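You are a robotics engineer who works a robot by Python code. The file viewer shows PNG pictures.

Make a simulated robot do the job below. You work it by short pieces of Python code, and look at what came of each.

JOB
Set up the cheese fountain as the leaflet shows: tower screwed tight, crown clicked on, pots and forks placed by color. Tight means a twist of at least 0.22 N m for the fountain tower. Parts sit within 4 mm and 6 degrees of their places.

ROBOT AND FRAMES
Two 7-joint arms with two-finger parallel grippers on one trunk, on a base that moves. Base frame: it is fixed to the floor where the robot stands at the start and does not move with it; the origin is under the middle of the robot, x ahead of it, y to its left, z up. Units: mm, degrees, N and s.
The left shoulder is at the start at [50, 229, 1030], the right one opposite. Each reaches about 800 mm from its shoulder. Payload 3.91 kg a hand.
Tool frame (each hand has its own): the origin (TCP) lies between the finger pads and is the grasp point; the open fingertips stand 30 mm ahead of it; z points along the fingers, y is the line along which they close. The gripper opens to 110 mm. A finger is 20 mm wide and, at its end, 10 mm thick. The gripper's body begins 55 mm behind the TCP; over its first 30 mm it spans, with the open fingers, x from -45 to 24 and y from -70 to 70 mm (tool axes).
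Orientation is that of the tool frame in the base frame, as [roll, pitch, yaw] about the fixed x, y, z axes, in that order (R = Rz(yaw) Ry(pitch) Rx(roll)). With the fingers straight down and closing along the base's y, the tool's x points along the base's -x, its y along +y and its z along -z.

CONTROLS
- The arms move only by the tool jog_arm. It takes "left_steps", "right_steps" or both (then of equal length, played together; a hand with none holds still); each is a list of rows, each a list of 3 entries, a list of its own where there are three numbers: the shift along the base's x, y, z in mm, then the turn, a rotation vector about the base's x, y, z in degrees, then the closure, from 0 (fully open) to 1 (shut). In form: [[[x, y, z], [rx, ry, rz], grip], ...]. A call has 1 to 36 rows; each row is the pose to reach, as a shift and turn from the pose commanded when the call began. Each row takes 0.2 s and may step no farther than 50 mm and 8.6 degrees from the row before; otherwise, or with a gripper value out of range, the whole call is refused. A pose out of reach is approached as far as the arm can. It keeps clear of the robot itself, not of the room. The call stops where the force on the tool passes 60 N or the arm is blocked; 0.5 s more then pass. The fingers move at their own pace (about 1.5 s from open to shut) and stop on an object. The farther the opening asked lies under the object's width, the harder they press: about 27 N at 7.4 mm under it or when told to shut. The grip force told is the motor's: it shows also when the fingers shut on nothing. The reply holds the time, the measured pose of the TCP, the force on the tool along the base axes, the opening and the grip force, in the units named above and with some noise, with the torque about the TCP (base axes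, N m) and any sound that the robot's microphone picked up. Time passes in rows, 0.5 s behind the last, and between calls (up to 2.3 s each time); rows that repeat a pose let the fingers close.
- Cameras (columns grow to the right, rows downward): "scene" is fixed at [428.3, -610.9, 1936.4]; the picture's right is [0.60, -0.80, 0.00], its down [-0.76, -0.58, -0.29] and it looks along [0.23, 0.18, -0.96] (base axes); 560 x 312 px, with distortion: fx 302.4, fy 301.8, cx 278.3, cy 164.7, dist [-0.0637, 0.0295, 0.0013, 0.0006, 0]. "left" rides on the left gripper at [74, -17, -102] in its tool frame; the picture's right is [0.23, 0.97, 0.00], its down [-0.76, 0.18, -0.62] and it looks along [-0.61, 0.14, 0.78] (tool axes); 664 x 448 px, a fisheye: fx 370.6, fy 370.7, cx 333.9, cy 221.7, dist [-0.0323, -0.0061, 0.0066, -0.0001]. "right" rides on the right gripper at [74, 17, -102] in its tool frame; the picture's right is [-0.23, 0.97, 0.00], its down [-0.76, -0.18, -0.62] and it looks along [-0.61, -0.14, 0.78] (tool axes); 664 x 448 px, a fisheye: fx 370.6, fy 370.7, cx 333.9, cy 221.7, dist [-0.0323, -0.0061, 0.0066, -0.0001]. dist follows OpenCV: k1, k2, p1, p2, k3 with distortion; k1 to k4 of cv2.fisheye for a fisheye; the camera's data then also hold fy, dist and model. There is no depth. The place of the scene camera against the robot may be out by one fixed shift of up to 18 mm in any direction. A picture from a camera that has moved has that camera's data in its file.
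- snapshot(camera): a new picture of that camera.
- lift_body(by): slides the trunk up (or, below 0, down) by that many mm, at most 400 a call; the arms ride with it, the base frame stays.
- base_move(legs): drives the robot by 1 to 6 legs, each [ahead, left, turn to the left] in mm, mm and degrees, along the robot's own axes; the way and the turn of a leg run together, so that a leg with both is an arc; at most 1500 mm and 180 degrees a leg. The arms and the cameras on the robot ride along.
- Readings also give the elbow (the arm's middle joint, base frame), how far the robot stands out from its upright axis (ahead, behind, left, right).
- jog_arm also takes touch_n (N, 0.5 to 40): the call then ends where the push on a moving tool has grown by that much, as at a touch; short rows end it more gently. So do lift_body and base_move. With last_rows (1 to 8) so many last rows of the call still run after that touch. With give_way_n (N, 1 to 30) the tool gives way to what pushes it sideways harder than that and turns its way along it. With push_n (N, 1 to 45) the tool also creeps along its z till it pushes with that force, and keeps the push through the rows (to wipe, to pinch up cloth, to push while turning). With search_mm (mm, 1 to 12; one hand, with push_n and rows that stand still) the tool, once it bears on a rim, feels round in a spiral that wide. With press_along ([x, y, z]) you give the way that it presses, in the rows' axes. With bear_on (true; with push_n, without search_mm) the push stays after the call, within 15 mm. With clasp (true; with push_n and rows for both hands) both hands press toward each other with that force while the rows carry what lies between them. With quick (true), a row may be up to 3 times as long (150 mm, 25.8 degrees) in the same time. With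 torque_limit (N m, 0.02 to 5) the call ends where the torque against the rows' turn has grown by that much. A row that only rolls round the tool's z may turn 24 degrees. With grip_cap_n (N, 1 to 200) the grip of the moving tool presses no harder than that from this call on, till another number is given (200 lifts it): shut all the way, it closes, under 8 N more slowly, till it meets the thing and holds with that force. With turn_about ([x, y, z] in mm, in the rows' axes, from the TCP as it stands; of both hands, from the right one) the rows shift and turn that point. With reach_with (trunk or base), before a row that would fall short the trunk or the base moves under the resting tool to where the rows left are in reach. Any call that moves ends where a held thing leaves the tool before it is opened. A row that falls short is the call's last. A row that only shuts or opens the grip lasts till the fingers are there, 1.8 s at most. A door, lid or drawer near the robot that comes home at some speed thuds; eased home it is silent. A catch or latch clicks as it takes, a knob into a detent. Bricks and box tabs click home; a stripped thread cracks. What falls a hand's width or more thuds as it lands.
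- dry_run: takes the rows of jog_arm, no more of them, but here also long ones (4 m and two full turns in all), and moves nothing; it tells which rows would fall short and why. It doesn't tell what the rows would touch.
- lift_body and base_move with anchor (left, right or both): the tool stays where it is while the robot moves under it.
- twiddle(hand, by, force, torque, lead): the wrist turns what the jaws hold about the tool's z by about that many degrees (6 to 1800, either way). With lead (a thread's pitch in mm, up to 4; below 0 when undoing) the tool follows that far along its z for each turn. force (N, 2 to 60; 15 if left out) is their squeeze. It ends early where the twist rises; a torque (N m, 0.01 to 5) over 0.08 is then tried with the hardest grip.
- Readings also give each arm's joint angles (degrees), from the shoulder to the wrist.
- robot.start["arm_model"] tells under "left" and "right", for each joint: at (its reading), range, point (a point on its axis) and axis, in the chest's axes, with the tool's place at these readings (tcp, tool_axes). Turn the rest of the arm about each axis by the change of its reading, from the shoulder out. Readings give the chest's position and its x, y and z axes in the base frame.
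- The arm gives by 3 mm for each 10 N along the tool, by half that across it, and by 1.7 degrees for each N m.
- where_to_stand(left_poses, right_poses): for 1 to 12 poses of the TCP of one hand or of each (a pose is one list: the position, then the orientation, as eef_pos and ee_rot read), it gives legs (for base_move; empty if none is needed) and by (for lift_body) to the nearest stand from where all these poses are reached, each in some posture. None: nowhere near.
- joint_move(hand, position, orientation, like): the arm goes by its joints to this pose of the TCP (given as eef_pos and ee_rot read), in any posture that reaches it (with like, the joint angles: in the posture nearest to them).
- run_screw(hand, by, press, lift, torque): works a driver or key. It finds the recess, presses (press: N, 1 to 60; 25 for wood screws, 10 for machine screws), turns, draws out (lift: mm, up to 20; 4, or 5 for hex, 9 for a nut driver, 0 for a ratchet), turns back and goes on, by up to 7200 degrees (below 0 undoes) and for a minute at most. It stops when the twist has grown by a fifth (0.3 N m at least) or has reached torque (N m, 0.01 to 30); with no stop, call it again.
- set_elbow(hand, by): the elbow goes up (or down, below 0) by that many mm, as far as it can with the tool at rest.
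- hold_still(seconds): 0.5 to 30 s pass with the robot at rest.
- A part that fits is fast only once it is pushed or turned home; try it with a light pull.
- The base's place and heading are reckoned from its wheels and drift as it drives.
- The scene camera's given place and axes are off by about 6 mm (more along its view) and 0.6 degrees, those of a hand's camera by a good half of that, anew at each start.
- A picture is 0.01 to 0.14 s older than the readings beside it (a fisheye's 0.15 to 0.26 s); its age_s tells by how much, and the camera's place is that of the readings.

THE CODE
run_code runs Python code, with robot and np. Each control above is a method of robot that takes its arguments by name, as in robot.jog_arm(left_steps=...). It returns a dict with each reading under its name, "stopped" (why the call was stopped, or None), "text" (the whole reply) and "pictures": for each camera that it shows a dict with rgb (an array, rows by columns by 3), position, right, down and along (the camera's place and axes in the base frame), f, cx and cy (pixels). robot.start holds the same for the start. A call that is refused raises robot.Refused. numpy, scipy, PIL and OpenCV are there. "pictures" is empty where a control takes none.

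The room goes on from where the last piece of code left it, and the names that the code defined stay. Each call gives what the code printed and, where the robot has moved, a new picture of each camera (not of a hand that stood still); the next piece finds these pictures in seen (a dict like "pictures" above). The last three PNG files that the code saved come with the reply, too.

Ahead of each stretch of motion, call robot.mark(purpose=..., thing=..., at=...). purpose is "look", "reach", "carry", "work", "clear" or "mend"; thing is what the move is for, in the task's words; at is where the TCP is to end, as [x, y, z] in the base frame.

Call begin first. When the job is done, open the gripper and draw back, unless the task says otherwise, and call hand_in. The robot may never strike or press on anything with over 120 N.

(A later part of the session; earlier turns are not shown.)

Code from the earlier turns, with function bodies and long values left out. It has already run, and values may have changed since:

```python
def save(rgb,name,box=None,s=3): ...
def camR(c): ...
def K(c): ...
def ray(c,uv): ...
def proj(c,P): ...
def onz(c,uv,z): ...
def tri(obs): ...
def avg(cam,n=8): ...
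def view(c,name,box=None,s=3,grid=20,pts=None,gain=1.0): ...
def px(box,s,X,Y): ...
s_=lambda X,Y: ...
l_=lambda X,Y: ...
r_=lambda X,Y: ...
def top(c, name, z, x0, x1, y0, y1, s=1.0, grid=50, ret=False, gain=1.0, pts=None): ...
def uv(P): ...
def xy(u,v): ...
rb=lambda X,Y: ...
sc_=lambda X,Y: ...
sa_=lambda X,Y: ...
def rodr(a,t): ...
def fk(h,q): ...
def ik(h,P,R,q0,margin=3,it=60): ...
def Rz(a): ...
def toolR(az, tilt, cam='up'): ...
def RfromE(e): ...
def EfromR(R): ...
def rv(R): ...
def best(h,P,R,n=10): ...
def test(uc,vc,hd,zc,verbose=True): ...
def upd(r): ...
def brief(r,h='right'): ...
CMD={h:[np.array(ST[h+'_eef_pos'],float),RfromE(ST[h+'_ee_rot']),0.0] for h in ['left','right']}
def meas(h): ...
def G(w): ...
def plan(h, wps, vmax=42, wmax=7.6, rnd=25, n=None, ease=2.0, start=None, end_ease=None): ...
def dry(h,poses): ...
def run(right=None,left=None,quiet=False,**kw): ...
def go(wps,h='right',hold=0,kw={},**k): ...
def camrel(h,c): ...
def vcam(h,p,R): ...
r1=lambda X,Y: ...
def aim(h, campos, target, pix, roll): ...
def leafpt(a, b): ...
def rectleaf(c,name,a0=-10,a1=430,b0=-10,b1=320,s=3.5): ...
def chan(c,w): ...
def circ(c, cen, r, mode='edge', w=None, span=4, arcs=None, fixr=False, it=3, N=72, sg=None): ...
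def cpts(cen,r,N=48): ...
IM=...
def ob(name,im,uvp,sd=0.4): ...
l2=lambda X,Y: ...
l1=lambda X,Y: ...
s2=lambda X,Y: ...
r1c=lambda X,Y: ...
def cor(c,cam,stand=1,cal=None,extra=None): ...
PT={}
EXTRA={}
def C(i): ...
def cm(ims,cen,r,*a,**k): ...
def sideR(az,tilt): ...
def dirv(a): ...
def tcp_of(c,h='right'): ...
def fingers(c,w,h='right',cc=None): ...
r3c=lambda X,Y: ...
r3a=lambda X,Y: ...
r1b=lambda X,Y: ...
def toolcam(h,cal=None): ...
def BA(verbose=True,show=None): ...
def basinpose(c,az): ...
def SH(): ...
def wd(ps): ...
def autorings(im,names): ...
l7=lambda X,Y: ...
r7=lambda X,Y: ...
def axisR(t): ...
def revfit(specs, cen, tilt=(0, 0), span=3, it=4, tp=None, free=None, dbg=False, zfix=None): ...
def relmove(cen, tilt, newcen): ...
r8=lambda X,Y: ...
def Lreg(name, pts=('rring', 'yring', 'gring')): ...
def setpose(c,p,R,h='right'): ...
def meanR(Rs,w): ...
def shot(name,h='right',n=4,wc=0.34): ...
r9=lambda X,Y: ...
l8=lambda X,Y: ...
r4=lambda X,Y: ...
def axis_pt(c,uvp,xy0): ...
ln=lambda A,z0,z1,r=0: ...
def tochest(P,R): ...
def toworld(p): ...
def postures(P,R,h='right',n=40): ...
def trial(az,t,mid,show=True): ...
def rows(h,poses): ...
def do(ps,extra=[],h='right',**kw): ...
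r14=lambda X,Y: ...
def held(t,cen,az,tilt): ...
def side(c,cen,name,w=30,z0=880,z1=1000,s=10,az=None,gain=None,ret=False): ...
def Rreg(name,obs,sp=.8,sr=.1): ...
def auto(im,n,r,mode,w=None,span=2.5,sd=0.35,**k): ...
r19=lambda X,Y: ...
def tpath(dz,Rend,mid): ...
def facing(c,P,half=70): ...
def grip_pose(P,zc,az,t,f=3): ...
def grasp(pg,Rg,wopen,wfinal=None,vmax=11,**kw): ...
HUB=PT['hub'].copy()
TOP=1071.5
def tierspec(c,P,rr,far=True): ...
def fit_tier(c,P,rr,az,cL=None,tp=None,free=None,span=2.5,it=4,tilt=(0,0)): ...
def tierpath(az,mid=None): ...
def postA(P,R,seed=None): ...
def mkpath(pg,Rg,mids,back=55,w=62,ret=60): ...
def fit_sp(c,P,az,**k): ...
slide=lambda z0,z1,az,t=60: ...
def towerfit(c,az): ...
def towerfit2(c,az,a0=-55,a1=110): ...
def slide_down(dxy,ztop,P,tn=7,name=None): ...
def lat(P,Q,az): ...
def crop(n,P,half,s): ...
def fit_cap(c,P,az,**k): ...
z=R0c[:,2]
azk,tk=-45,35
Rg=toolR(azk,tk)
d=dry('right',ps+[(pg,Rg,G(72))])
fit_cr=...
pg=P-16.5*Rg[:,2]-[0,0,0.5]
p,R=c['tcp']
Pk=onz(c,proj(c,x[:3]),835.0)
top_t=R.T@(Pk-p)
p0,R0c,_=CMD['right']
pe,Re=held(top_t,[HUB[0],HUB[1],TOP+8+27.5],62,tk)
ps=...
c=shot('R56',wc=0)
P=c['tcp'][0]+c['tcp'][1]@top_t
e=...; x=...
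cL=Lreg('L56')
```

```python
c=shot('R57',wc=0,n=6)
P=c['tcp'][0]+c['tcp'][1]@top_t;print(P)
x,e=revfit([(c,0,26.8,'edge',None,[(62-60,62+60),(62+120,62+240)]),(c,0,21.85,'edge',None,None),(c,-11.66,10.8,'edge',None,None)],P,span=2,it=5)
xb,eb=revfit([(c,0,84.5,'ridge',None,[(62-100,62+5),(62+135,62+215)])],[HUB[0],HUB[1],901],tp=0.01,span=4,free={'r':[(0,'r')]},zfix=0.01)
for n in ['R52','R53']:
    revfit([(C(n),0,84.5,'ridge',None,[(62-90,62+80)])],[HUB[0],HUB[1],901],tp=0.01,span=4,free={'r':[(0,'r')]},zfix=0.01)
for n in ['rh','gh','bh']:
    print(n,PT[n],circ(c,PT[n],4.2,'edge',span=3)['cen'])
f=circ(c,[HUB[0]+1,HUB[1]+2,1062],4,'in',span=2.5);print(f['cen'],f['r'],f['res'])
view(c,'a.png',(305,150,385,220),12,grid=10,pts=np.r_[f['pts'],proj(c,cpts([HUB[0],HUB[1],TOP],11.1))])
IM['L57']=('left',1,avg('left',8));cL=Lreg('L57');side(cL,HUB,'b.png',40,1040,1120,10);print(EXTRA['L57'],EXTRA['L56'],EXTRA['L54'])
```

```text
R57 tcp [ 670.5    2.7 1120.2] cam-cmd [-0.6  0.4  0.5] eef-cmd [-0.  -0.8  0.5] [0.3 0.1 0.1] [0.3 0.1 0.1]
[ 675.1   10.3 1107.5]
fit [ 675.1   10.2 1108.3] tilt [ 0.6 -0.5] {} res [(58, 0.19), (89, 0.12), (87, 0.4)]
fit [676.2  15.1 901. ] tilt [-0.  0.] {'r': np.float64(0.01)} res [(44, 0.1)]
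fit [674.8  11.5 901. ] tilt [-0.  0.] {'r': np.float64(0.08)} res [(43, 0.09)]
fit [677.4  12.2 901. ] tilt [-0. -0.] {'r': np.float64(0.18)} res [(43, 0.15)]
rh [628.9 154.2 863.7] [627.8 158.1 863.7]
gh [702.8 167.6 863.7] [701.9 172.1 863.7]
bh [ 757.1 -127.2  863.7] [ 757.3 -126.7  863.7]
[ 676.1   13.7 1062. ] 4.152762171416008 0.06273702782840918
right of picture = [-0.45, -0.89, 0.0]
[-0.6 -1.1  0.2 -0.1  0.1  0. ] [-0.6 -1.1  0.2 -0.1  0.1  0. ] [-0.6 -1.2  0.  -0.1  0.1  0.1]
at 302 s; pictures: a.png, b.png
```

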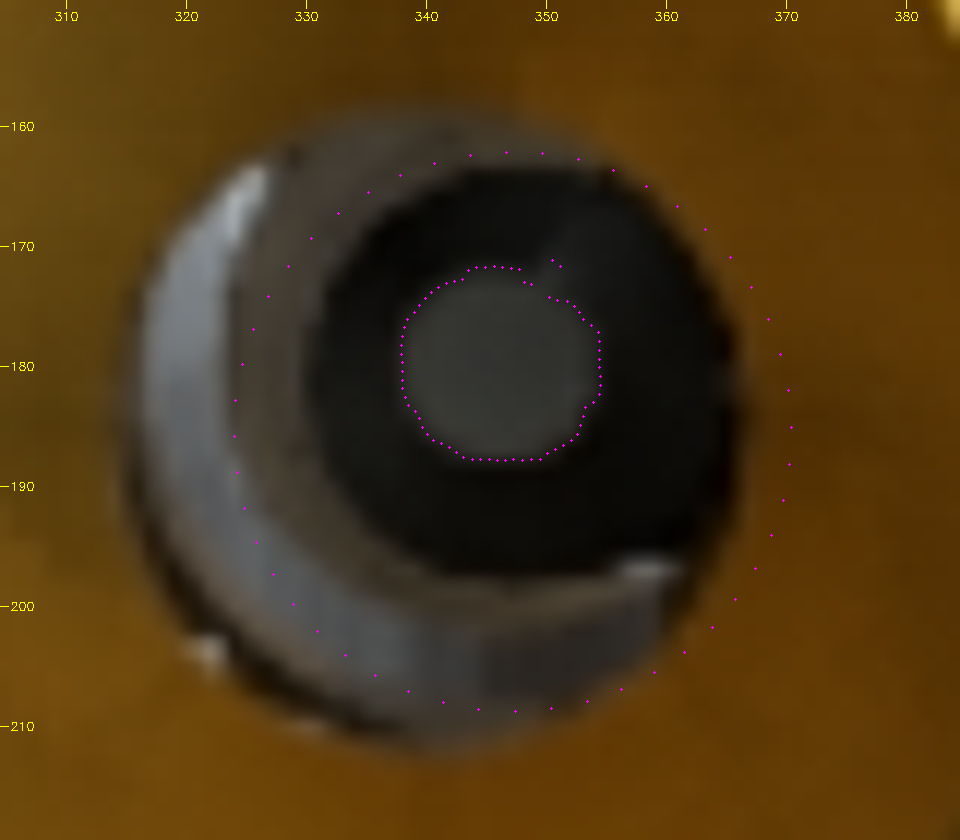

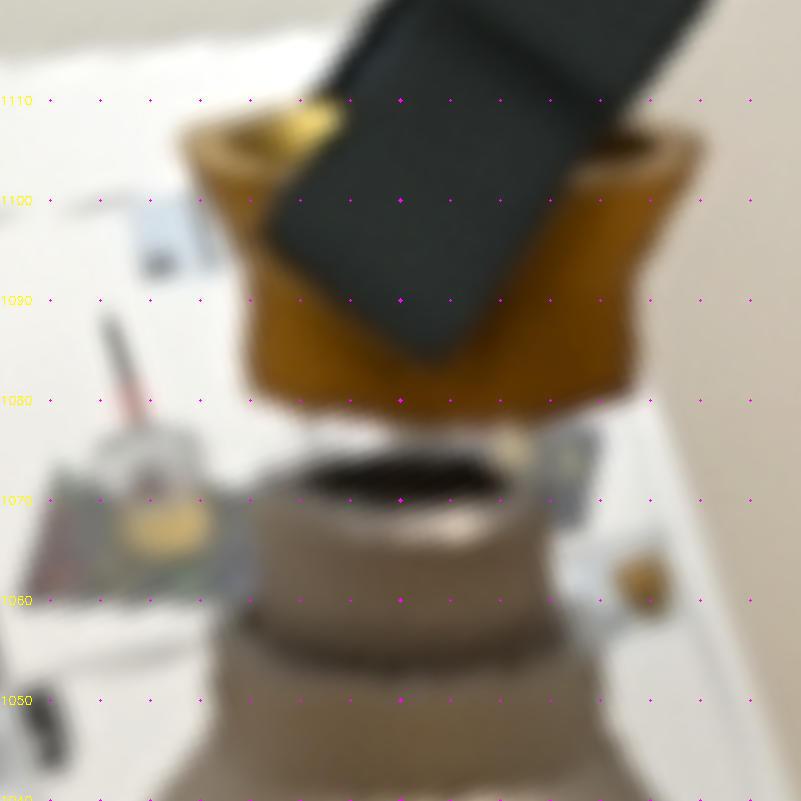

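```python
Tw=onz(c,proj(c,np.array([HUB[0],HUB[1],TOP]))+[-0.7,-6.2],TOP);print(Tw,Tw-x[:3])
dxy=np.array([1.25,3.55,0])
p0,R0c,_=CMD['right']
ps=plan('right',[(p0+dxy+[0,0,-3],R0c),(p0+dxy+[0,0,-23],R0c)],vmax=3.5,ease=1,rnd=1)
r=do(ps,touch_n=6);c=shot('R58',wc=0);print('top',c['tcp'][0]+c['tcp'][1]@top_t)
IM['L58']=('left',1,avg('left',8));cL=Lreg('L58');side(cL,HUB,'b.png',40,1040,1120,10)
```

```text
[ 677.    13.  1071.5] [  1.9   2.8 -36.8]
9 rows: every row is in reach
t 303.7 stop stopped in row 7 (right hand): the force on the tool changed by as much as was asked; the commanded pose now lies on the row's line, as far along as the tool got pos [ 672.3    7.1 1108.9] rot [-179.8  -35.2   62.1] F [ 0.2 -0.3 -0.3] T [-0.01, -0.02, 0.01] w 51.7 g 26.6
  q [ -52.  140.   54.  105.   83.  -56. -114.] elbow [ 721. -365. 1336.] chest [ 238.  -389.4 1192. ]
  > right joints allow a turn about the tool's z of: [280.0, -50.0]
  > stopped in row 7 (right hand): the force on the tool changed by as much as was asked; the commanded pose now lies on the row's line, as far along as the tool got
  err [ 0.2  0.7 12.2] [0.3 0.1 0.2]
R58 tcp [ 672.2    6.7 1109. ] cam-cmd [-0.1 -0.8  0.2] eef-cmd [0. 0. 0.] [ 0.  -0.  -0.1] [0. 0. 0.]
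top [ 676.8   14.4 1096.3]
right of picture = [-0.45, -0.89, 0.0]
at 304 s; pictures: scene, right, b.png
```

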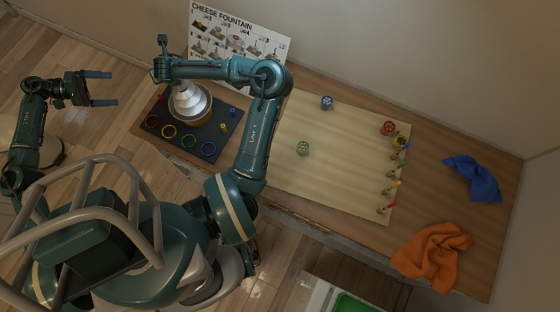

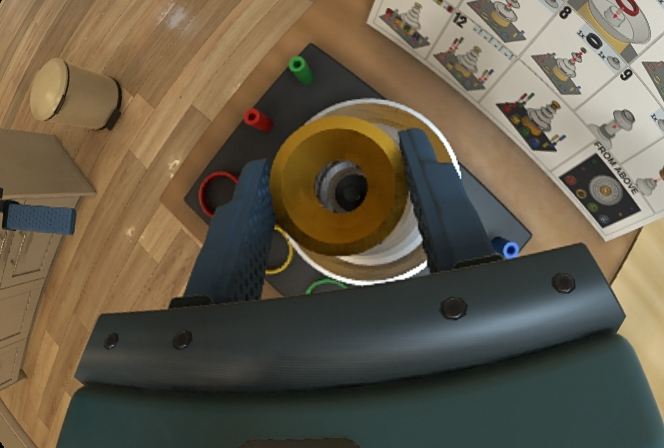

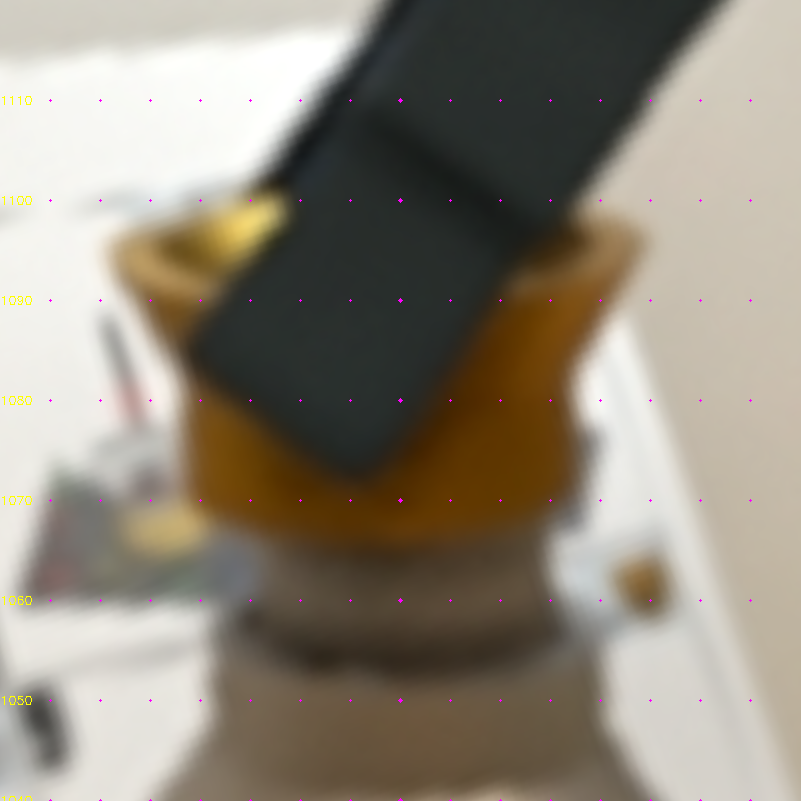

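```python
x,e=revfit([(c,0,26.8,'edge',None,[(62-60,62+60),(62+120,62+240)]),(c,0,21.85,'edge',None,None),(c,-11.66,10.8,'edge',None,None)],c['tcp'][0]+c['tcp'][1]@top_t,span=2,it=5)
f=circ(c,[HUB[0],HUB[1]+1,1062],4.15,'in',span=2.5);print(f['cen'],f['r'],f['res'])
xb,eb=revfit([(c,0,84.5,'ridge',None,[(62-100,62+5),(62+135,62+215)])],[HUB[0],HUB[1],901],tp=0.01,span=4,free={'r':[(0,'r')]},zfix=0.01)
view(c,'a.png',(305,150,385,220),12,grid=10,pts=np.r_[f['pts'],proj(c,cpts([x[0],x[1],TOP],11.1))])
```

```text
fit [ 676.8   14.1 1097.6] tilt [-1.3  0.3] {} res [(57, 0.2), (90, 0.19), (76, 0.4)]
[ 676.6   10.2 1062. ] 3.6282328397003876 0.1561809690049638
fit [677.4  11.1 901. ] tilt [0. 0.] {'r': np.float64(-0.19)} res [(45, 0.15)]
at 304 s; pictures: a.png
```

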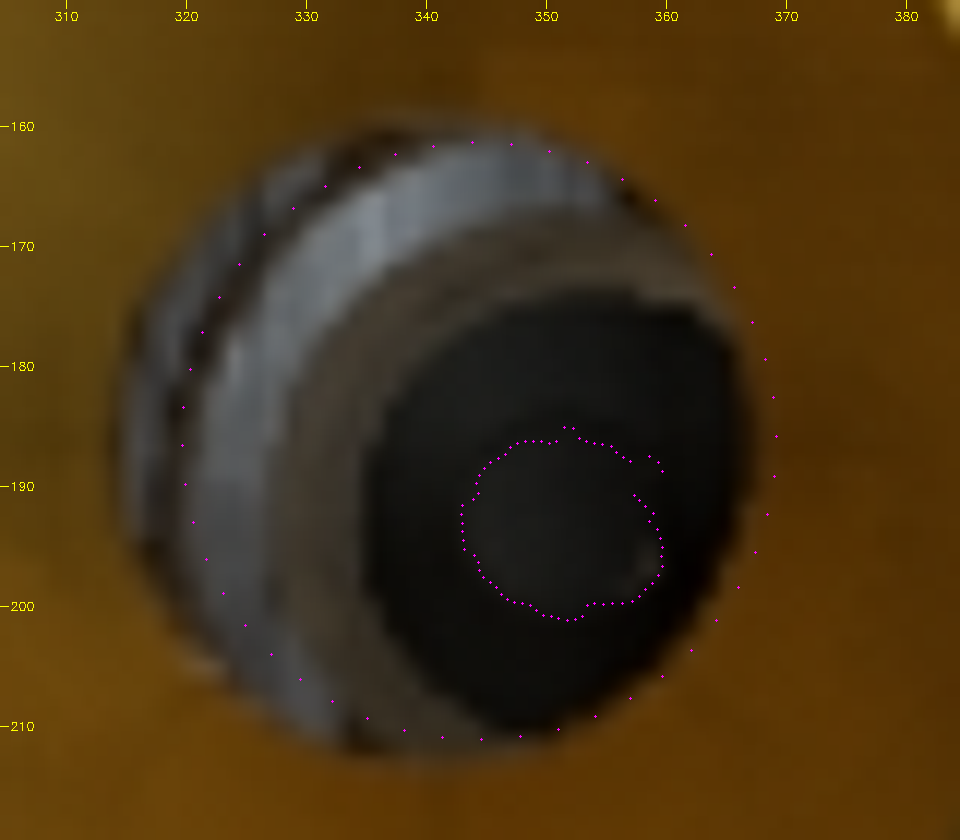

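```python
p0,R0c,_=CMD['right']
dxy=np.array([-0.1,-2.9,0])
ps=[(p0+dxy*0.4+[0,0,0.8],R0c,1.),(p0+dxy+[0,0,0.8],R0c,1.),(p0+dxy+[0,0,0],R0c,1.)]
r=run(right=ps);c=shot('R59',wc=0);print('top',c['tcp'][0]+c['tcp'][1]@top_t)
x,e=revfit([(c,0,26.8,'edge',None,[(62-60,62+60),(62+120,62+240)]),(c,0,21.85,'edge',None,None),(c,-11.66,10.8,'edge',None,None)],c['tcp'][0]+c['tcp'][1]@top_t,span=2,it=5)
xb,eb=revfit([(c,0,84.5,'ridge',None,[(62-100,62+5),(62+135,62+215)])],[HUB[0],HUB[1],901],tp=0.01,span=4,free={'r':[(0,'r')]},zfix=0.01)
view(c,'a.png',(305,150,385,220),12,grid=10,pts=np.r_[proj(c,cpts([x[0],x[1],TOP],11.1))])
IM['L59']=('left',1,avg('left',8));cL=Lreg('L59');side(cL,HUB,'b.png',40,1040,1120,10)
```

```text
t 304.7 stop None pos [ 670.9    2.2 1111. ] rot [-179.8  -35.2   62. ] F [-0.5  0.4 -0.1] T [0.01, -0.02, 0.0] w 51.7 g 26.2
  q [ -51.  140.   54.  106.   82.  -56. -113.] elbow [ 724. -369. 1339.] chest [ 238.  -389.3 1192.1]
  > right joints allow a turn about the tool's z of: [280.0, -60.0]
  err [-1.3 -2.   2.1] [ 0.  -0.  -0.1]
R59 tcp [ 670.7    2.  1110.2] cam-cmd [-1.6 -2.3  0.6] eef-cmd [-1.3 -2.   2.1] [ 0.1 -0.  -0.1] [ 0.  -0.  -0.1]
top [ 675.4    9.7 1097.5]
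fit [ 675.3    9.5 1098.8] tilt [-1.6 -0.3] {} res [(57, 0.2), (90, 0.19), (87, 0.4)]
fit [677.   10.2 901. ] tilt [-0.  0.] {'r': np.float64(-0.06)} res [(45, 0.12)]
right of picture = [-0.45, -0.89, 0.0]
at 305 s; pictures: scene, right, a.png, b.png
```

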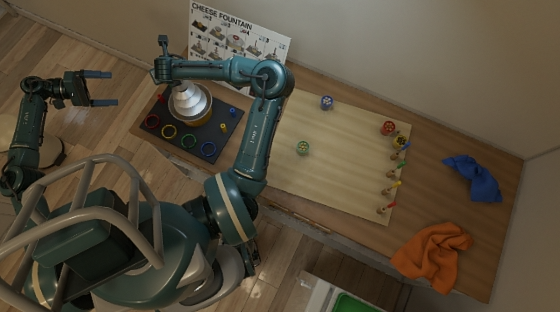

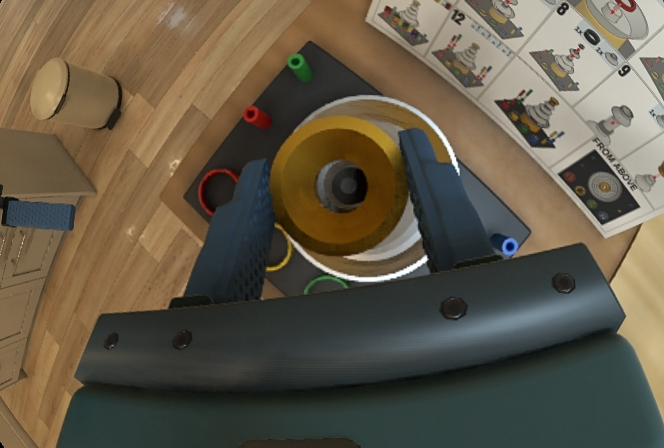

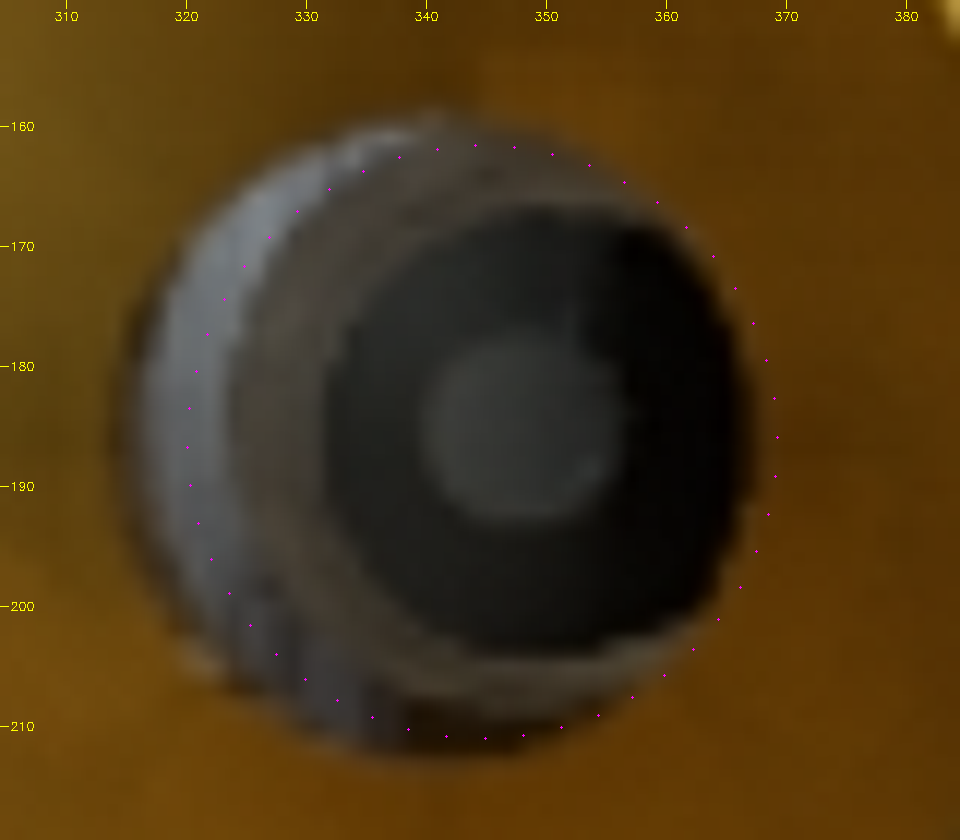

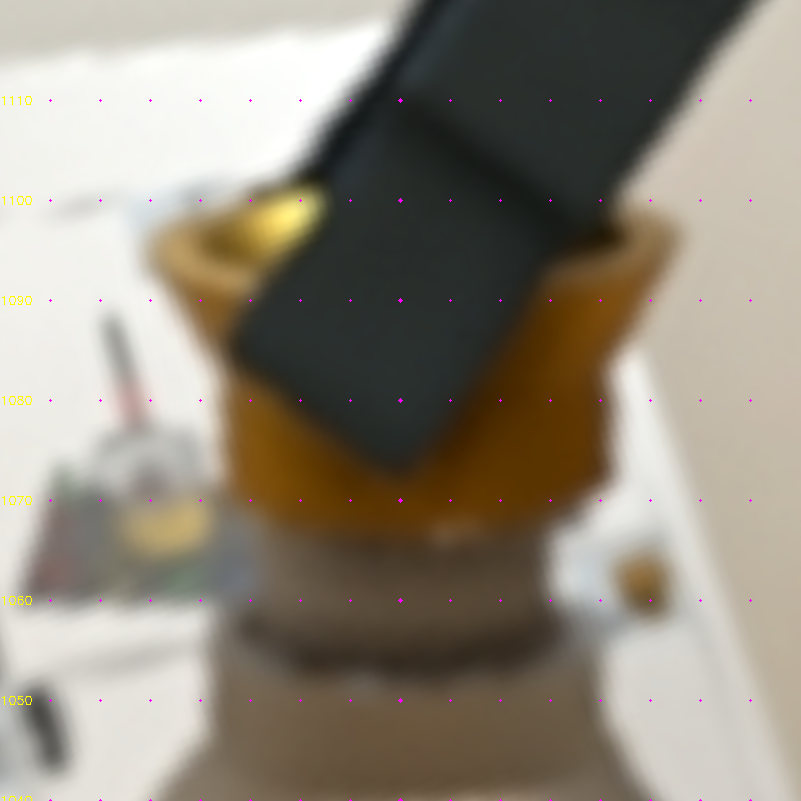

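```python
p0,R0c,_=CMD['right']
dxy=np.array([1.3,0.6,0])
run(right=[(p0+dxy,R0c,1.),(p0+dxy,R0c,1.)],quiet=True)
robot.mark(purpose='work',thing='crown',at=(p0+dxy+[0,0,-9]).tolist())
p0,R0c,_=CMD['right']
r=run(right=[(p0,R0c,1.)]*3,push_n=22,press_along=[0,0,-1],search_mm=2.5)
c=shot('R60',wc=0);print('top',c['tcp'][0]+c['tcp'][1]@top_t)
x,e=revfit([(c,0,26.8,'edge',None,[(62-60,62+60),(62+120,62+240)]),(c,0,21.85,'edge',None,None),(c,-11.66,10.8,'edge',None,None)],c['tcp'][0]+c['tcp'][1]@top_t,span=3,it=5)
view(c,'a.png',(250,90,430,270),5,grid=10)
IM['L60']=('left',1,avg('left',8));cL=Lreg('L60');side(cL,HUB,'b.png',40,1040,1120,10)
```

```text
t 307.5 stop stopped in row 3 (right hand): it sank and bears again, or is held from two sides; the commanded pose is now the measured one pos [ 671.8    2.  1099. ] rot [-179.5  -36.2   62.1] F [-1.  -1.9  0.6] T [-0.01, 0.02, 0.1] w 52.0 g 26.6
  q [ -52.  139.   52.  107.   80.  -54. -111.] elbow [ 728. -364. 1334.] chest [ 237.7 -389.6 1191.9]
  > right joints allow a turn about the tool's z of: [280.0, -60.0]
  > the right tool went since the first touch: [0.4, -1.1, -1.4]
  > heard: snap
  > stopped in row 3 (right hand): it sank and bears again, or is held from two sides; the commanded pose is now the measured one
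  err [-1.7 -2.8 -9.9] [ 1.  -0.3  0.2]
R60 tcp [ 672.4    2.  1098.4] cam-cmd [ 1.3  0.  -1.2] eef-cmd [0. 0. 0.] [-0.2  0.1 -0.2] [0. 0. 0.]
top [ 677.1    9.9 1085.8]
fit [ 677.1    9.6 1087.8] tilt [0.5 0.9] {} res [(58, 0.2), (89, 0.22), (84, 0.55)]
right of picture = [-0.45, -0.89, 0.0]
at 307 s; pictures: scene, right, a.png, b.png
```

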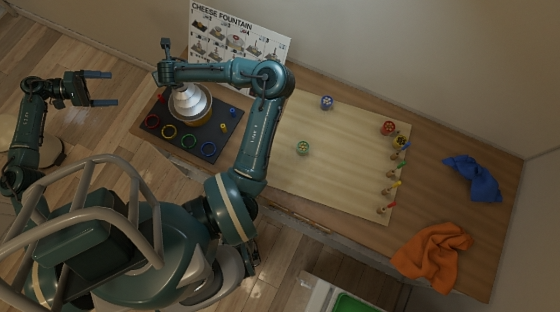

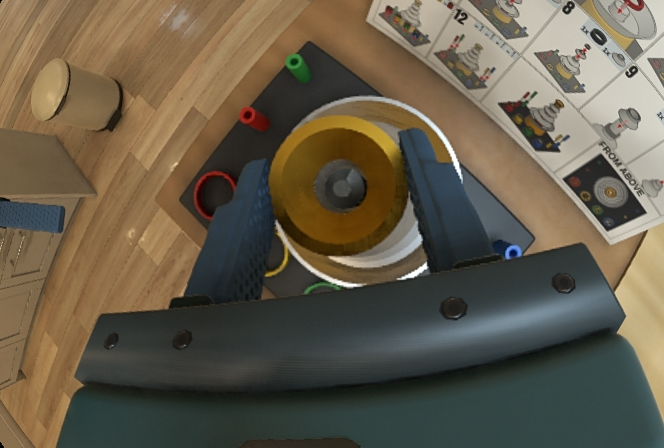

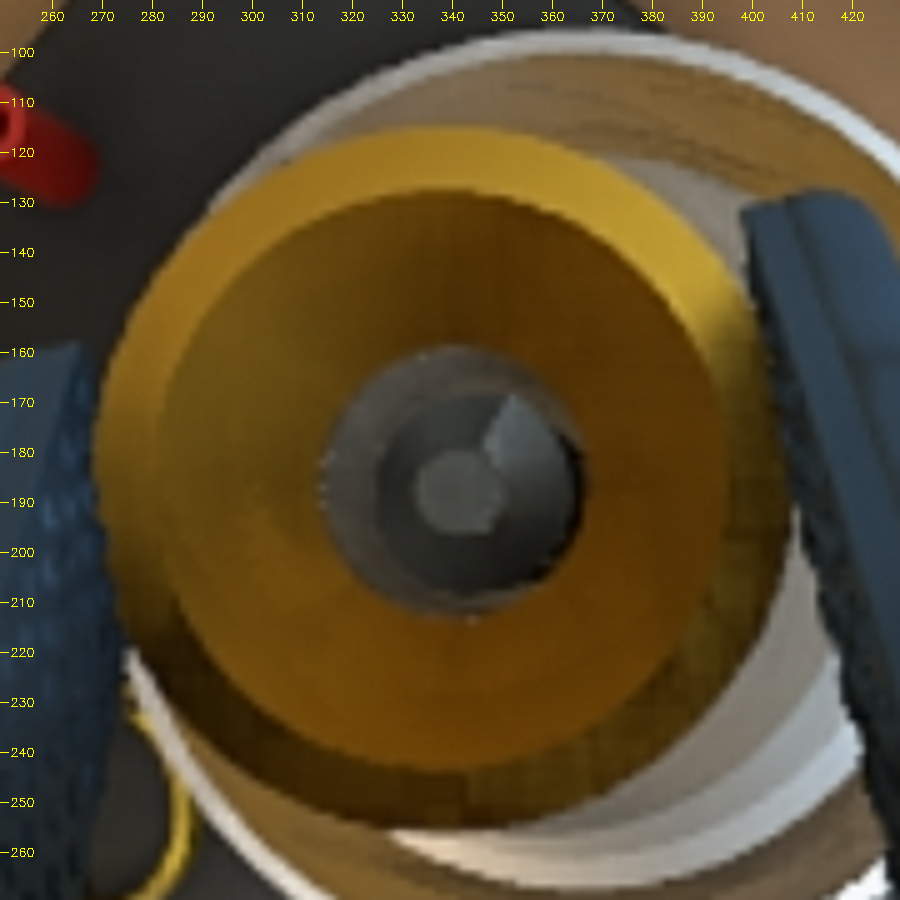

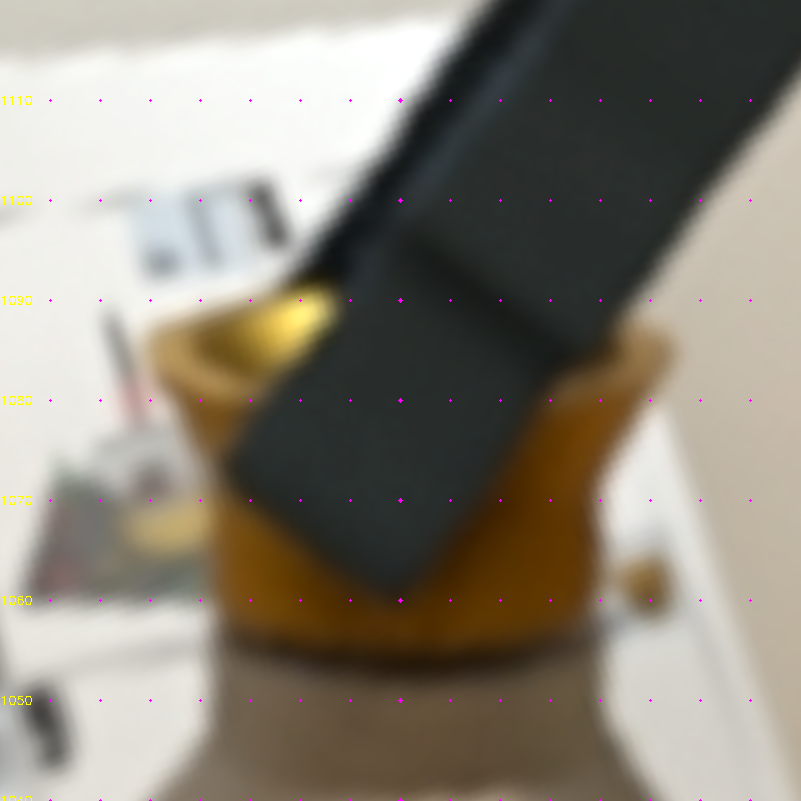

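```python
p0,R0c,_=CMD['right'];pk0=p0.copy()
robot.mark(purpose='work',thing='crown',at=(p0+[0,0,1.5]).tolist())
r=run(right=[(p0+[0,0,0.35*k],R0c,1.) for k in range(1,9)],touch_n=3)
IM['L61']=('left',1,avg('left',8));cL=Lreg('L61');side(cL,HUB,'b.png',40,1040,1120,10)
```

```text
t 308.9 stop stopped in row 5 (right hand): the force on the tool changed by as much as was asked; the commanded pose now lies on the row's line, as far along as the tool got pos [ 671.9    2.  1099. ] rot [-179.5  -35.9   62. ] F [-1.3 -2.  -0.6] T [0.01, 0.06, 0.07] w 52.0 g 26.2
  q [ -52.  139.   52.  107.   80.  -54. -111.] elbow [ 728. -364. 1334.] chest [ 237.8 -389.5 1192.1]
  > right joints allow a turn about the tool's z of: [280.0, -60.0]
  > stopped in row 5 (right hand): the force on the tool changed by as much as was asked; the commanded pose now lies on the row's line, as far along as the tool got
  err [ 0.1  0.  -2.8] [-0.3  0.1 -0.1]
right of picture = [-0.45, -0.89, 0.0]
at 309 s; pictures: scene, b.png
```

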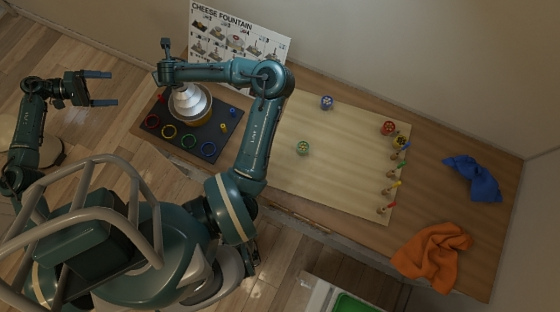

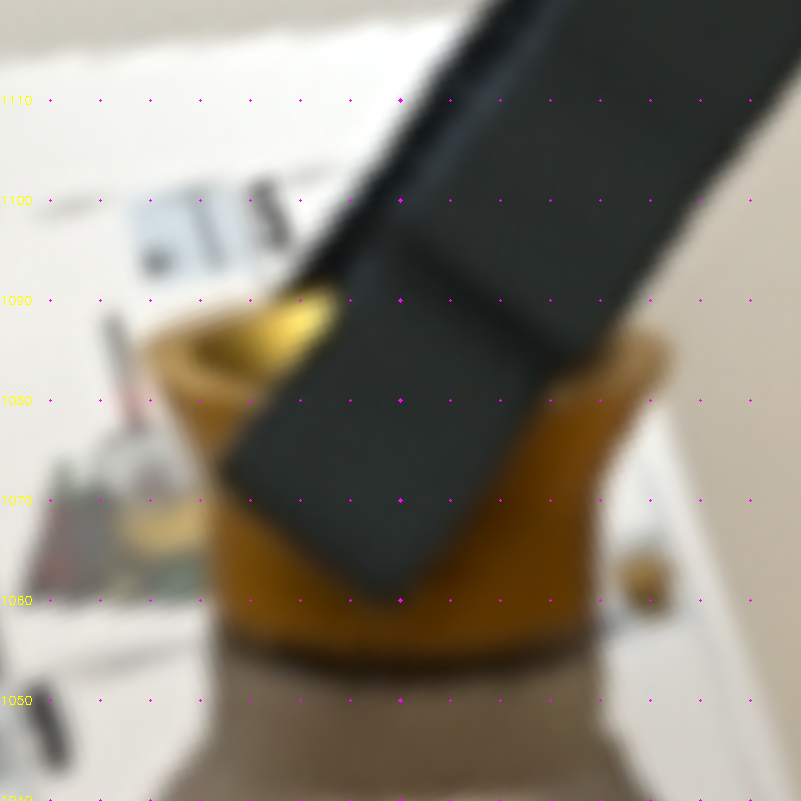

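```python
view(C('L61'),'a.png',s=2)
print(robot.start['arm_model']['right'])
def potpose(P,az,t):
    R=toolR(az,t);return np.array(P,float)-[0,0,3.5]-10.5*R[:,2],R
for n,az,t in [('rpot',-25,45),('ypot',-60,55),('rring',45,45),('rring',60,45),('yring',35,55),('gring',45,45),('bring',50,45)]:
    P=PT[n].copy();P[2]=853.5 if 'pot' in n else 857
    p,R=potpose(P,az,t);print(n,az,t,p.round(),wd([(p,R,0)]));postA(p,R)
```

```text
{'at': [127.24, 45.88, -76.42, 110.3, -47.92, 115.16, -102.47], 'range': [[-66.0, 170.0], [-23.0, 147.0], [-147.0, 147.0], [2.0, 144.0], [-164.0, 164.0], [-115.0, 115.0], [-172.0, 172.0]], 'point': [[50.0, -164.6, 0.0], [50.0, -229.0, 0.0], [101.5, -295.8, 39.2], [230.1, -438.0, 142.8], [262.1, -361.9, 195.7], [302.0, -181.7, 282.5], [302.0, -181.7, 227.5]], 'axis': [[0.0, -1.0, 0.0], [0.6052, 0.0, -0.7961], [0.5542, -0.7179, 0.4213], [-0.7225, -0.1635, 0.6718], [0.1955, 0.8837, 0.4252], [-0.9764, 0.2159, 0.0001], [-0.0001, 0.0001, -1.0]], 'slides': [False, False, False, False, False, False, False], 'tcp': [302.0, -181.7, 92.5], 'tool_axes': [[-1.0, 0.0, 0.0001], [0.0, 1.0, 0.0001], [-0.0001, 0.0001, -1.0]]}
rpot -25 45 [1077. -657.  857.] [551]
    [  68.   96. -123.   59.   55.  -24.  -83.] [ 728. -617. 1187.]
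    [  43.   95. -103.   59.   56.  -22.  -79.] [ 733. -609. 1193.]
    [ 27.  95. -89.  59.  57. -21. -77.] [ 735. -604. 1196.]
    [  67.   96. -123.   59. -125.   24.   97.] [ 728. -617. 1187.]
    [  42.   95. -102.   59. -124.   22.  101.] [ 733. -608. 1194.]
    [  26.   95.  -89.   59. -124.   21.  103.] [ 735. -604. 1197.]
ypot -60 55 [1058. -723.  856.] [580]
    [ 26.  85. -86.  44.  62. -48. -63.] [ 744. -581. 1151.]
    [  43.   85. -106.   44.   65.  -47.  -63.] [ 746. -576. 1154.]
    [  61.   84. -129.   44.   69.  -45.  -61.] [ 750. -568. 1157.]
    [  26.   85.  -86.   44. -118.   48.  117.] [ 744. -581. 1150.]
    [  42.   85. -105.   44. -115.   47.  117.] [ 746. -576. 1154.]
    [  55.   84. -122.   44. -112.   45.  118.] [ 749. -571. 1156.]
rring 45 45 [528. 117. 861.] [515]
    [ 52.   4. -72.  72.   6. -82. -98.] [ 586. -237. 1008.]
    [ 66.   6. -93.  72.  23. -79. -84.] [ 609. -212. 1065.]
    [  87.   -1. -126.   72.   48.  -65.  -65.] [ 589. -172. 1164.]
    [  98.  -13. -147.   72.   64.  -52.  -54.] [ 535. -153. 1217.]
    [  61.    6.  -85.   72. -164.   80.   90.] [ 603. -222. 1041.]
rring 60 45 [529. 115. 861.] [494]
    [  52.   11.  -73.   80.   10.  -72. -109.] [ 616. -259. 1006.]
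    [ 61.  13. -87.  80.  18. -70. -99.] [ 636. -241. 1046.]
    [  71.   12. -101.   80.   26.  -66.  -89.] [ 643. -222. 1090.]
    [  98.   -5. -143.   80.   48.  -46.  -58.] [ 577. -167. 1218.]
    [  59.   13.  -84.   80. -164.   70.   79.] [ 632. -245. 1037.]
    [  70.   13.  -99.   80. -155.   67.   89.] [ 642. -225. 1083.]
yring 35 55 [535.  29. 860.] [456]
    [ 43.  12. -75.  91. -11. -98. -87.] [ 604. -288.  971.]
    [ 56.  13. -91.  91.   4. -99. -73.] [ 630. -255. 1022.]
    [  81.    6. -122.   91.   32.  -91.  -49.] [ 622. -195. 1131.]
    [  98.  -11. -146.   91.   54.  -74.  -30.] [ 545. -156. 1219.]
    [  67.   12. -105.   91. -163.   97.  118.] [ 636. -228. 1069.]
gring 45 45 [554. -64. 861.] [355]
    [ 38.  31. -74. 116.  -0. -96. -92.] [ 672. -371.  978.]
    [ 52.  33. -89. 117.   8. -95. -80.] [ 698. -338. 1026.]
    [  66.   31. -105.  116.   16.  -93.  -68.] [ 709. -305. 1076.]
    [  98.   11. -141.  116.   36.  -76.  -34.] [ 651. -209. 1221.]
    [  65.   32. -104.  116. -164.   93.  112.] [ 709. -307. 1073.]
bring 50 45 [ 578. -150.  861.] [283]
    [ 27.  48. -71. 132.  -5. -90. -93.] [ 705. -464.  997.]
    [ 46.  50. -92. 132.   0. -91. -80.] [ 734. -424. 1042.]
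    [  63.   48. -110.  132.    5.  -90.  -69.] [ 746. -385. 1084.]
    [  92.   30. -143.  132. -164.   85.  140.] [ 721. -282. 1187.]
at 309 s; pictures: a.png
```

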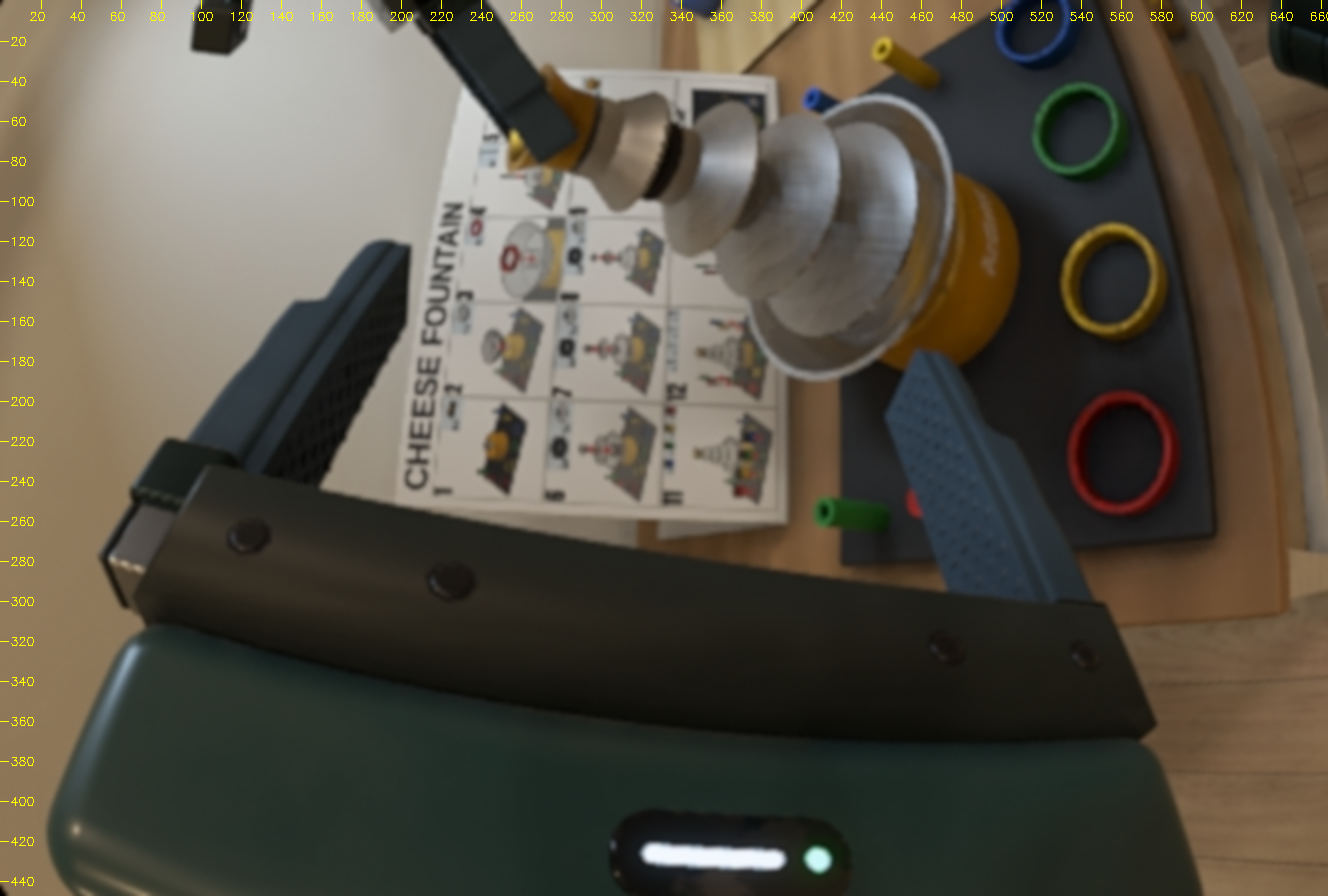

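```python
PT['rfh']=np.array([785,-813,859.])
def boxpts(x,y,z,s=6):
    g=[np.linspace(a,b,max(2,int(np.ceil((b-a)/s))+1)) for a,b in (x,y,z)]
    A=np.stack(np.meshgrid(*g,indexing='ij'),-1);m=np.zeros(A.shape[:3],bool)
    m[[0,-1]]=1;m[:,[0,-1]]=1;m[:,:,[0,-1]]=1;return A[m]
BODY=np.r_[boxpts((-45,24),(-70,70),(-85,-55)),boxpts((-50,32),(-74,74),(-135,-85)),boxpts((24,94),(-5,39),(-124,-82)),boxpts((-42,42),(-42,42),(-235,-135),10)]
def handpts(w):
    f=np.r_[boxpts((-10,10),(w/2,w/2+10),(8,30),4),boxpts((-11,11),(w/2,w/2+16),(-55,8),4)]
    return np.r_[f,f*[1,-1,1]]
OB={}
def setpot(n,P,z1): OB[n]=[(P[0],P[1],24.5,800,z1+4)]
for n in ['rpot','ypot','gpot','bpot']: setpot(n,PT[n],853.5)
OB['fountain']=[(HUB[0],HUB[1],r,800,zz) for r,zz in [(87,902),(65,935),(54,975),(43,1015),(32,1045),(27,1087)]]
for n in ['rh','gh','yh','bh']: OB[n]=[(PT[n][0],PT[n][1],8.5,800,864)]
for n in ['rring','yring','gring','bring']: OB[n]=[(PT[n][0],PT[n][1],29.5,800,828)]
for k in 'bgyr':
    P=PT[k+'fh'];OB[k+'fh']=[(P[0],P[1],12,800,860)];OB[k+'fork']=[(P[0]+4.5,P[1]-1.5,9,800,958)]
OB['peg']=[(1106,-704,6,800,850)]
def clear(ps,ignore=(),heldpts=None,thr=25,wmin=0,verbose=True):
    best={}
    seq=[]
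    for i,(p,R,g) in enumerate(ps):
        if i: seq.append((i-.5,(p+ps[i-1][0])/2,meanR([R,ps[i-1][1]],[.5,.5]),g))
        seq.append((i,p,R,g))
    for i,p,R,g in seq:
        w=max(110*(1-g),wmin)
        for nm,T in (('fing',handpts(w)),('body',BODY),('held',heldpts)):
            if T is None: continue
            Q=p+T@R.T
            for n,cs in OB.items():
                if n in ignore: continue
                for (x,y,r,z0,z1) in cs:
                    dr=np.hypot(Q[:,0]-x,Q[:,1]-y)-r;dz=Q[:,2]-z1
                    d=np.where((dr<0)&(dz<0),np.maximum(dr,dz),np.hypot(np.maximum(dr,0),np.maximum(dz,0))).min()
                    if d<best.get((n,nm),(1e9,))[0]: best[(n,nm)]=(round(float(d),1),i)
            if nm!='held':
                d=Q[:,2].min()-811
                if d<best.get(('floor',nm),(1e9,))[0]: best[('floor',nm)]=(round(float(d),1),i)
            a=np.array([818,185.]);b=np.array([898,-227.]);t_=(b-a)/np.linalg.norm(b-a);n_=np.array([-t_[1],t_[0]])
            s=(Q[:,:2]-a)@t_;dd=(-( (Q[:,:2]-a)@n_)+(Q[:,2]-800)*0.364)*0.94;m=(s>-15)&(s<435)&(Q[:,2]<1130)
            if m.any() and dd[m].min()<best.get(('leaflet',nm),(1e9,))[0]: best[('leaflet',nm)]=(round(float(dd[m].min()),1),i)
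    o={k:v for k,v in sorted(best.items(),key=lambda a:a[1][0]) if v[0]<thr}
    if verbose: print('clear',o)
    return o
for az in [-10,-20,-30,-40]:
    pg,Rg=potpose(PT['rpot'],az,45);print(az,end=' ');clear([(pg-k*Rg[:,2],Rg,G(57)) for k in (60,40,20,0)],ignore=['rpot'])
for az,t in [(-55,55),(-60,55),(-65,55),(-65,60),(-70,60)]:
    pg,Rg=potpose(PT['ypot'],az,t);print(az,t,wd([(pg,Rg,0)]),end=' ');clear([(pg-k*Rg[:,2],Rg,G(57)) for k in (60,40,20,0)],ignore=['rpot','ypot'])
for n,az,t in [('rring',55,45),('rring',45,45),('yring',35,55),('yring',45,55),('gring',45,45),('gring',55,45),('bring',50,45)]:
    P=PT[n].copy();P[2]=857;pg,Rg=potpose(P,az,t);print(n,az,t,end=' ');clear([(pg-k*Rg[:,2],Rg,G(60)) for k in (60,40,20,0)])
```

```text
-10 clear {('peg', 'fing'): (2.5, 3), ('ypot', 'fing'): (4.1, 3), ('bfork', 'body'): (15.2, 2), ('floor', 'fing'): (18.0, 3), ('bfh', 'body'): (18.0, 3)}
-20 clear {('ypot', 'fing'): (4.6, 3), ('peg', 'fing'): (8.9, 3), ('floor', 'fing'): (18.0, 3), ('bfork', 'body'): (24.7, 3)}
-30 clear {('ypot', 'fing'): (5.1, 3), ('peg', 'fing'): (14.2, 3), ('floor', 'fing'): (18.0, 3)}
-40 clear {('ypot', 'fing'): (5.9, 3), ('floor', 'fing'): (18.0, 3), ('peg', 'fing'): (19.8, 3)}
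-55 55 [571] clear {('bfh', 'fing'): (2.1, 2.5), ('bfork', 'fing'): (2.3, 1.5), ('peg', 'fing'): (2.9, 3), ('bfork', 'body'): (10.8, 3), ('floor', 'fing'): (19.5, 3)}
-60 55 [580] clear {('peg', 'fing'): (1.3, 3), ('bfork', 'fing'): (3.9, 3), ('bfh', 'fing'): (4.0, 2.5), ('bfork', 'body'): (15.6, 3), ('floor', 'fing'): (19.5, 3)}
-65 55 [590] clear {('peg', 'fing'): (0.4, 3), ('bfork', 'fing'): (5.0, 3), ('bfh', 'fing'): (5.4, 2.5), ('floor', 'fing'): (19.5, 3), ('bfork', 'body'): (20.7, 3)}
-65 60 [590] clear {('peg', 'fing'): (0.3, 3), ('bfork', 'fing'): (5.0, 3), ('bfh', 'fing'): (5.4, 2.5), ('floor', 'fing'): (20.4, 3)}
-70 60 [602] clear {('peg', 'fing'): (-0.4, 3), ('bfork', 'fing'): (5.7, 3), ('bfh', 'fing'): (6.4, 3), ('floor', 'fing'): (20.4, 3)}
rring 55 45 clear {('rring', 'fing'): (4.8, 3), ('floor', 'fing'): (21.6, 3)}
rring 45 45 clear {('rring', 'fing'): (4.8, 3), ('floor', 'fing'): (21.6, 3)}
yring 35 55 clear {('fountain', 'fing'): (5.5, 3), ('yring', 'fing'): (6.5, 3), ('rring', 'fing'): (20.8, 3), ('floor', 'fing'): (23.1, 3)}
yring 45 55 clear {('fountain', 'fing'): (3.1, 3), ('yring', 'fing'): (6.5, 3), ('floor', 'fing'): (23.1, 3), ('rring', 'fing'): (24.0, 3)}
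gring 45 45 clear {('gring', 'fing'): (4.8, 3), ('floor', 'fing'): (21.6, 3), ('fountain', 'fing'): (23.0, 3)}
gring 55 45 clear {('gring', 'fing'): (4.8, 3), ('fountain', 'fing'): (16.4, 3), ('floor', 'fing'): (21.6, 3)}
bring 50 45 clear {('bring', 'fing'): (4.8, 3), ('floor', 'fing'): (21.6, 3), ('gring', 'fing'): (22.7, 3)}
at 309 s; pictures: none, as the robot has not moved
```

```python
p0,R0c,_=CMD['right'];z=R0c[:,2]
def mk2(pg,Rg,mids,w0,w,back=55,ret=55,lift=(0,0,0),vmax=42):
    pre=pg-back*Rg[:,2]
    return plan('right',[(p0-ret*z+lift,R0c,G(w0))]+[m+(G(w),) for m in mids]+[(pre-25*Rg[:,2]+[0,0,12],Rg,G(w)),(pre,Rg,G(w))],start=(p0,R0c,G(w0)),vmax=vmax,wmax=8,rnd=18,ease=2.5)
azp,tp_=-30,45
pg,Rg=potpose(PT['rpot'],azp,tp_)
ps=mk2(pg,Rg,[(np.array([770,-190,1090.]),toolR(35,38)),(np.array([890,-450,1010.]),toolR(-5,43))],w0=68,w=60,ret=48)
print(len(ps),wd(ps));clear(ps)
pl,Rl,gl=CMD['left'];pL=plan('left',[(pl+[-200,0,40],Rl,gl)],n=14,ease=3);pL=pL+[pL[-1]]*(len(ps)-len(pL))
d=robot.dry_run(right_steps=rows('right',ps),left_steps=rows('left',pL));print(d['text'])
if 'every row' in d['text']:
    robot.mark(purpose='clear',thing='crown',at=(p0-48*z).tolist())
    run(right=[(p0,R0c,G(68))],quiet=True)
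    robot.mark(purpose='reach',thing='red pot',at=pg.tolist())
    r=run(right=ps,left=pL);c=shot('R62')
    view(c,'a.png',s=2,pts=proj(c,np.r_[cpts(PT['rpot'],24),cpts(PT['ypot'],24),cpts([1106,-704,830],5)]))
```

```text
23 [391, 381, 362, 342, 324, 309, 297, 286, 276, 270, 268, 270, 277, 288, 304, 329, 356, 386, 417, 450, 481, 499, 505]
clear {('fountain', 'fing'): (6.2, 0.5), ('rpot', 'fing'): (21.9, 22)}
every row is in reach
t 314.6 stop None pos [1046.2 -637.8  894.4] rot [180.  -44.9 -30. ] F [0.2 0.4 0. ] T [0.04, -0.02, 0.02] w 59.5 g 0.1
  q [ -35.   52.   52.   76.   21.  -64. -122.] elbow [ 642. -653. 1034.] chest [ 237.6 -389.1 1190.6]
  > left joints allow a turn about the tool's z of: [20.0, -360.0]
  > right joints allow a turn about the tool's z of: [360.0, -70.0]
  err [ 2.2 -1.1 -1.8] [ 0.   0.1 -0. ]
t 314.6 stop None pos [ 293.7  148.4 1137. ] rot [-108.   -12.3 -129.2] F [ 0.   0.5 -0.4] T [0.0, -0.02, -0.01] w 110.1 g 0.0
  q [  81.   51.  -75.   71.  -26.   88. -160.] elbow [ -42.   54. 1163.] chest [ 237.6 -389.1 1190.6]
  > left joints allow a turn about the tool's z of: [20.0, -360.0]
  > right joints allow a turn about the tool's z of: [360.0, -70.0]
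  err [ 0.8 -1.4 -0. ] [ 0.  -0.1  0.2]
R62 tcp [1045.2 -636.9  894.9] cam-cmd [ 1.4  0.6 -2.2] eef-cmd [ 2.2 -1.1 -1.8] [0.2 0.2 0. ] [ 0.   0.1 -0. ]
at 315 s; pictures: scene, right, left, a.png
```

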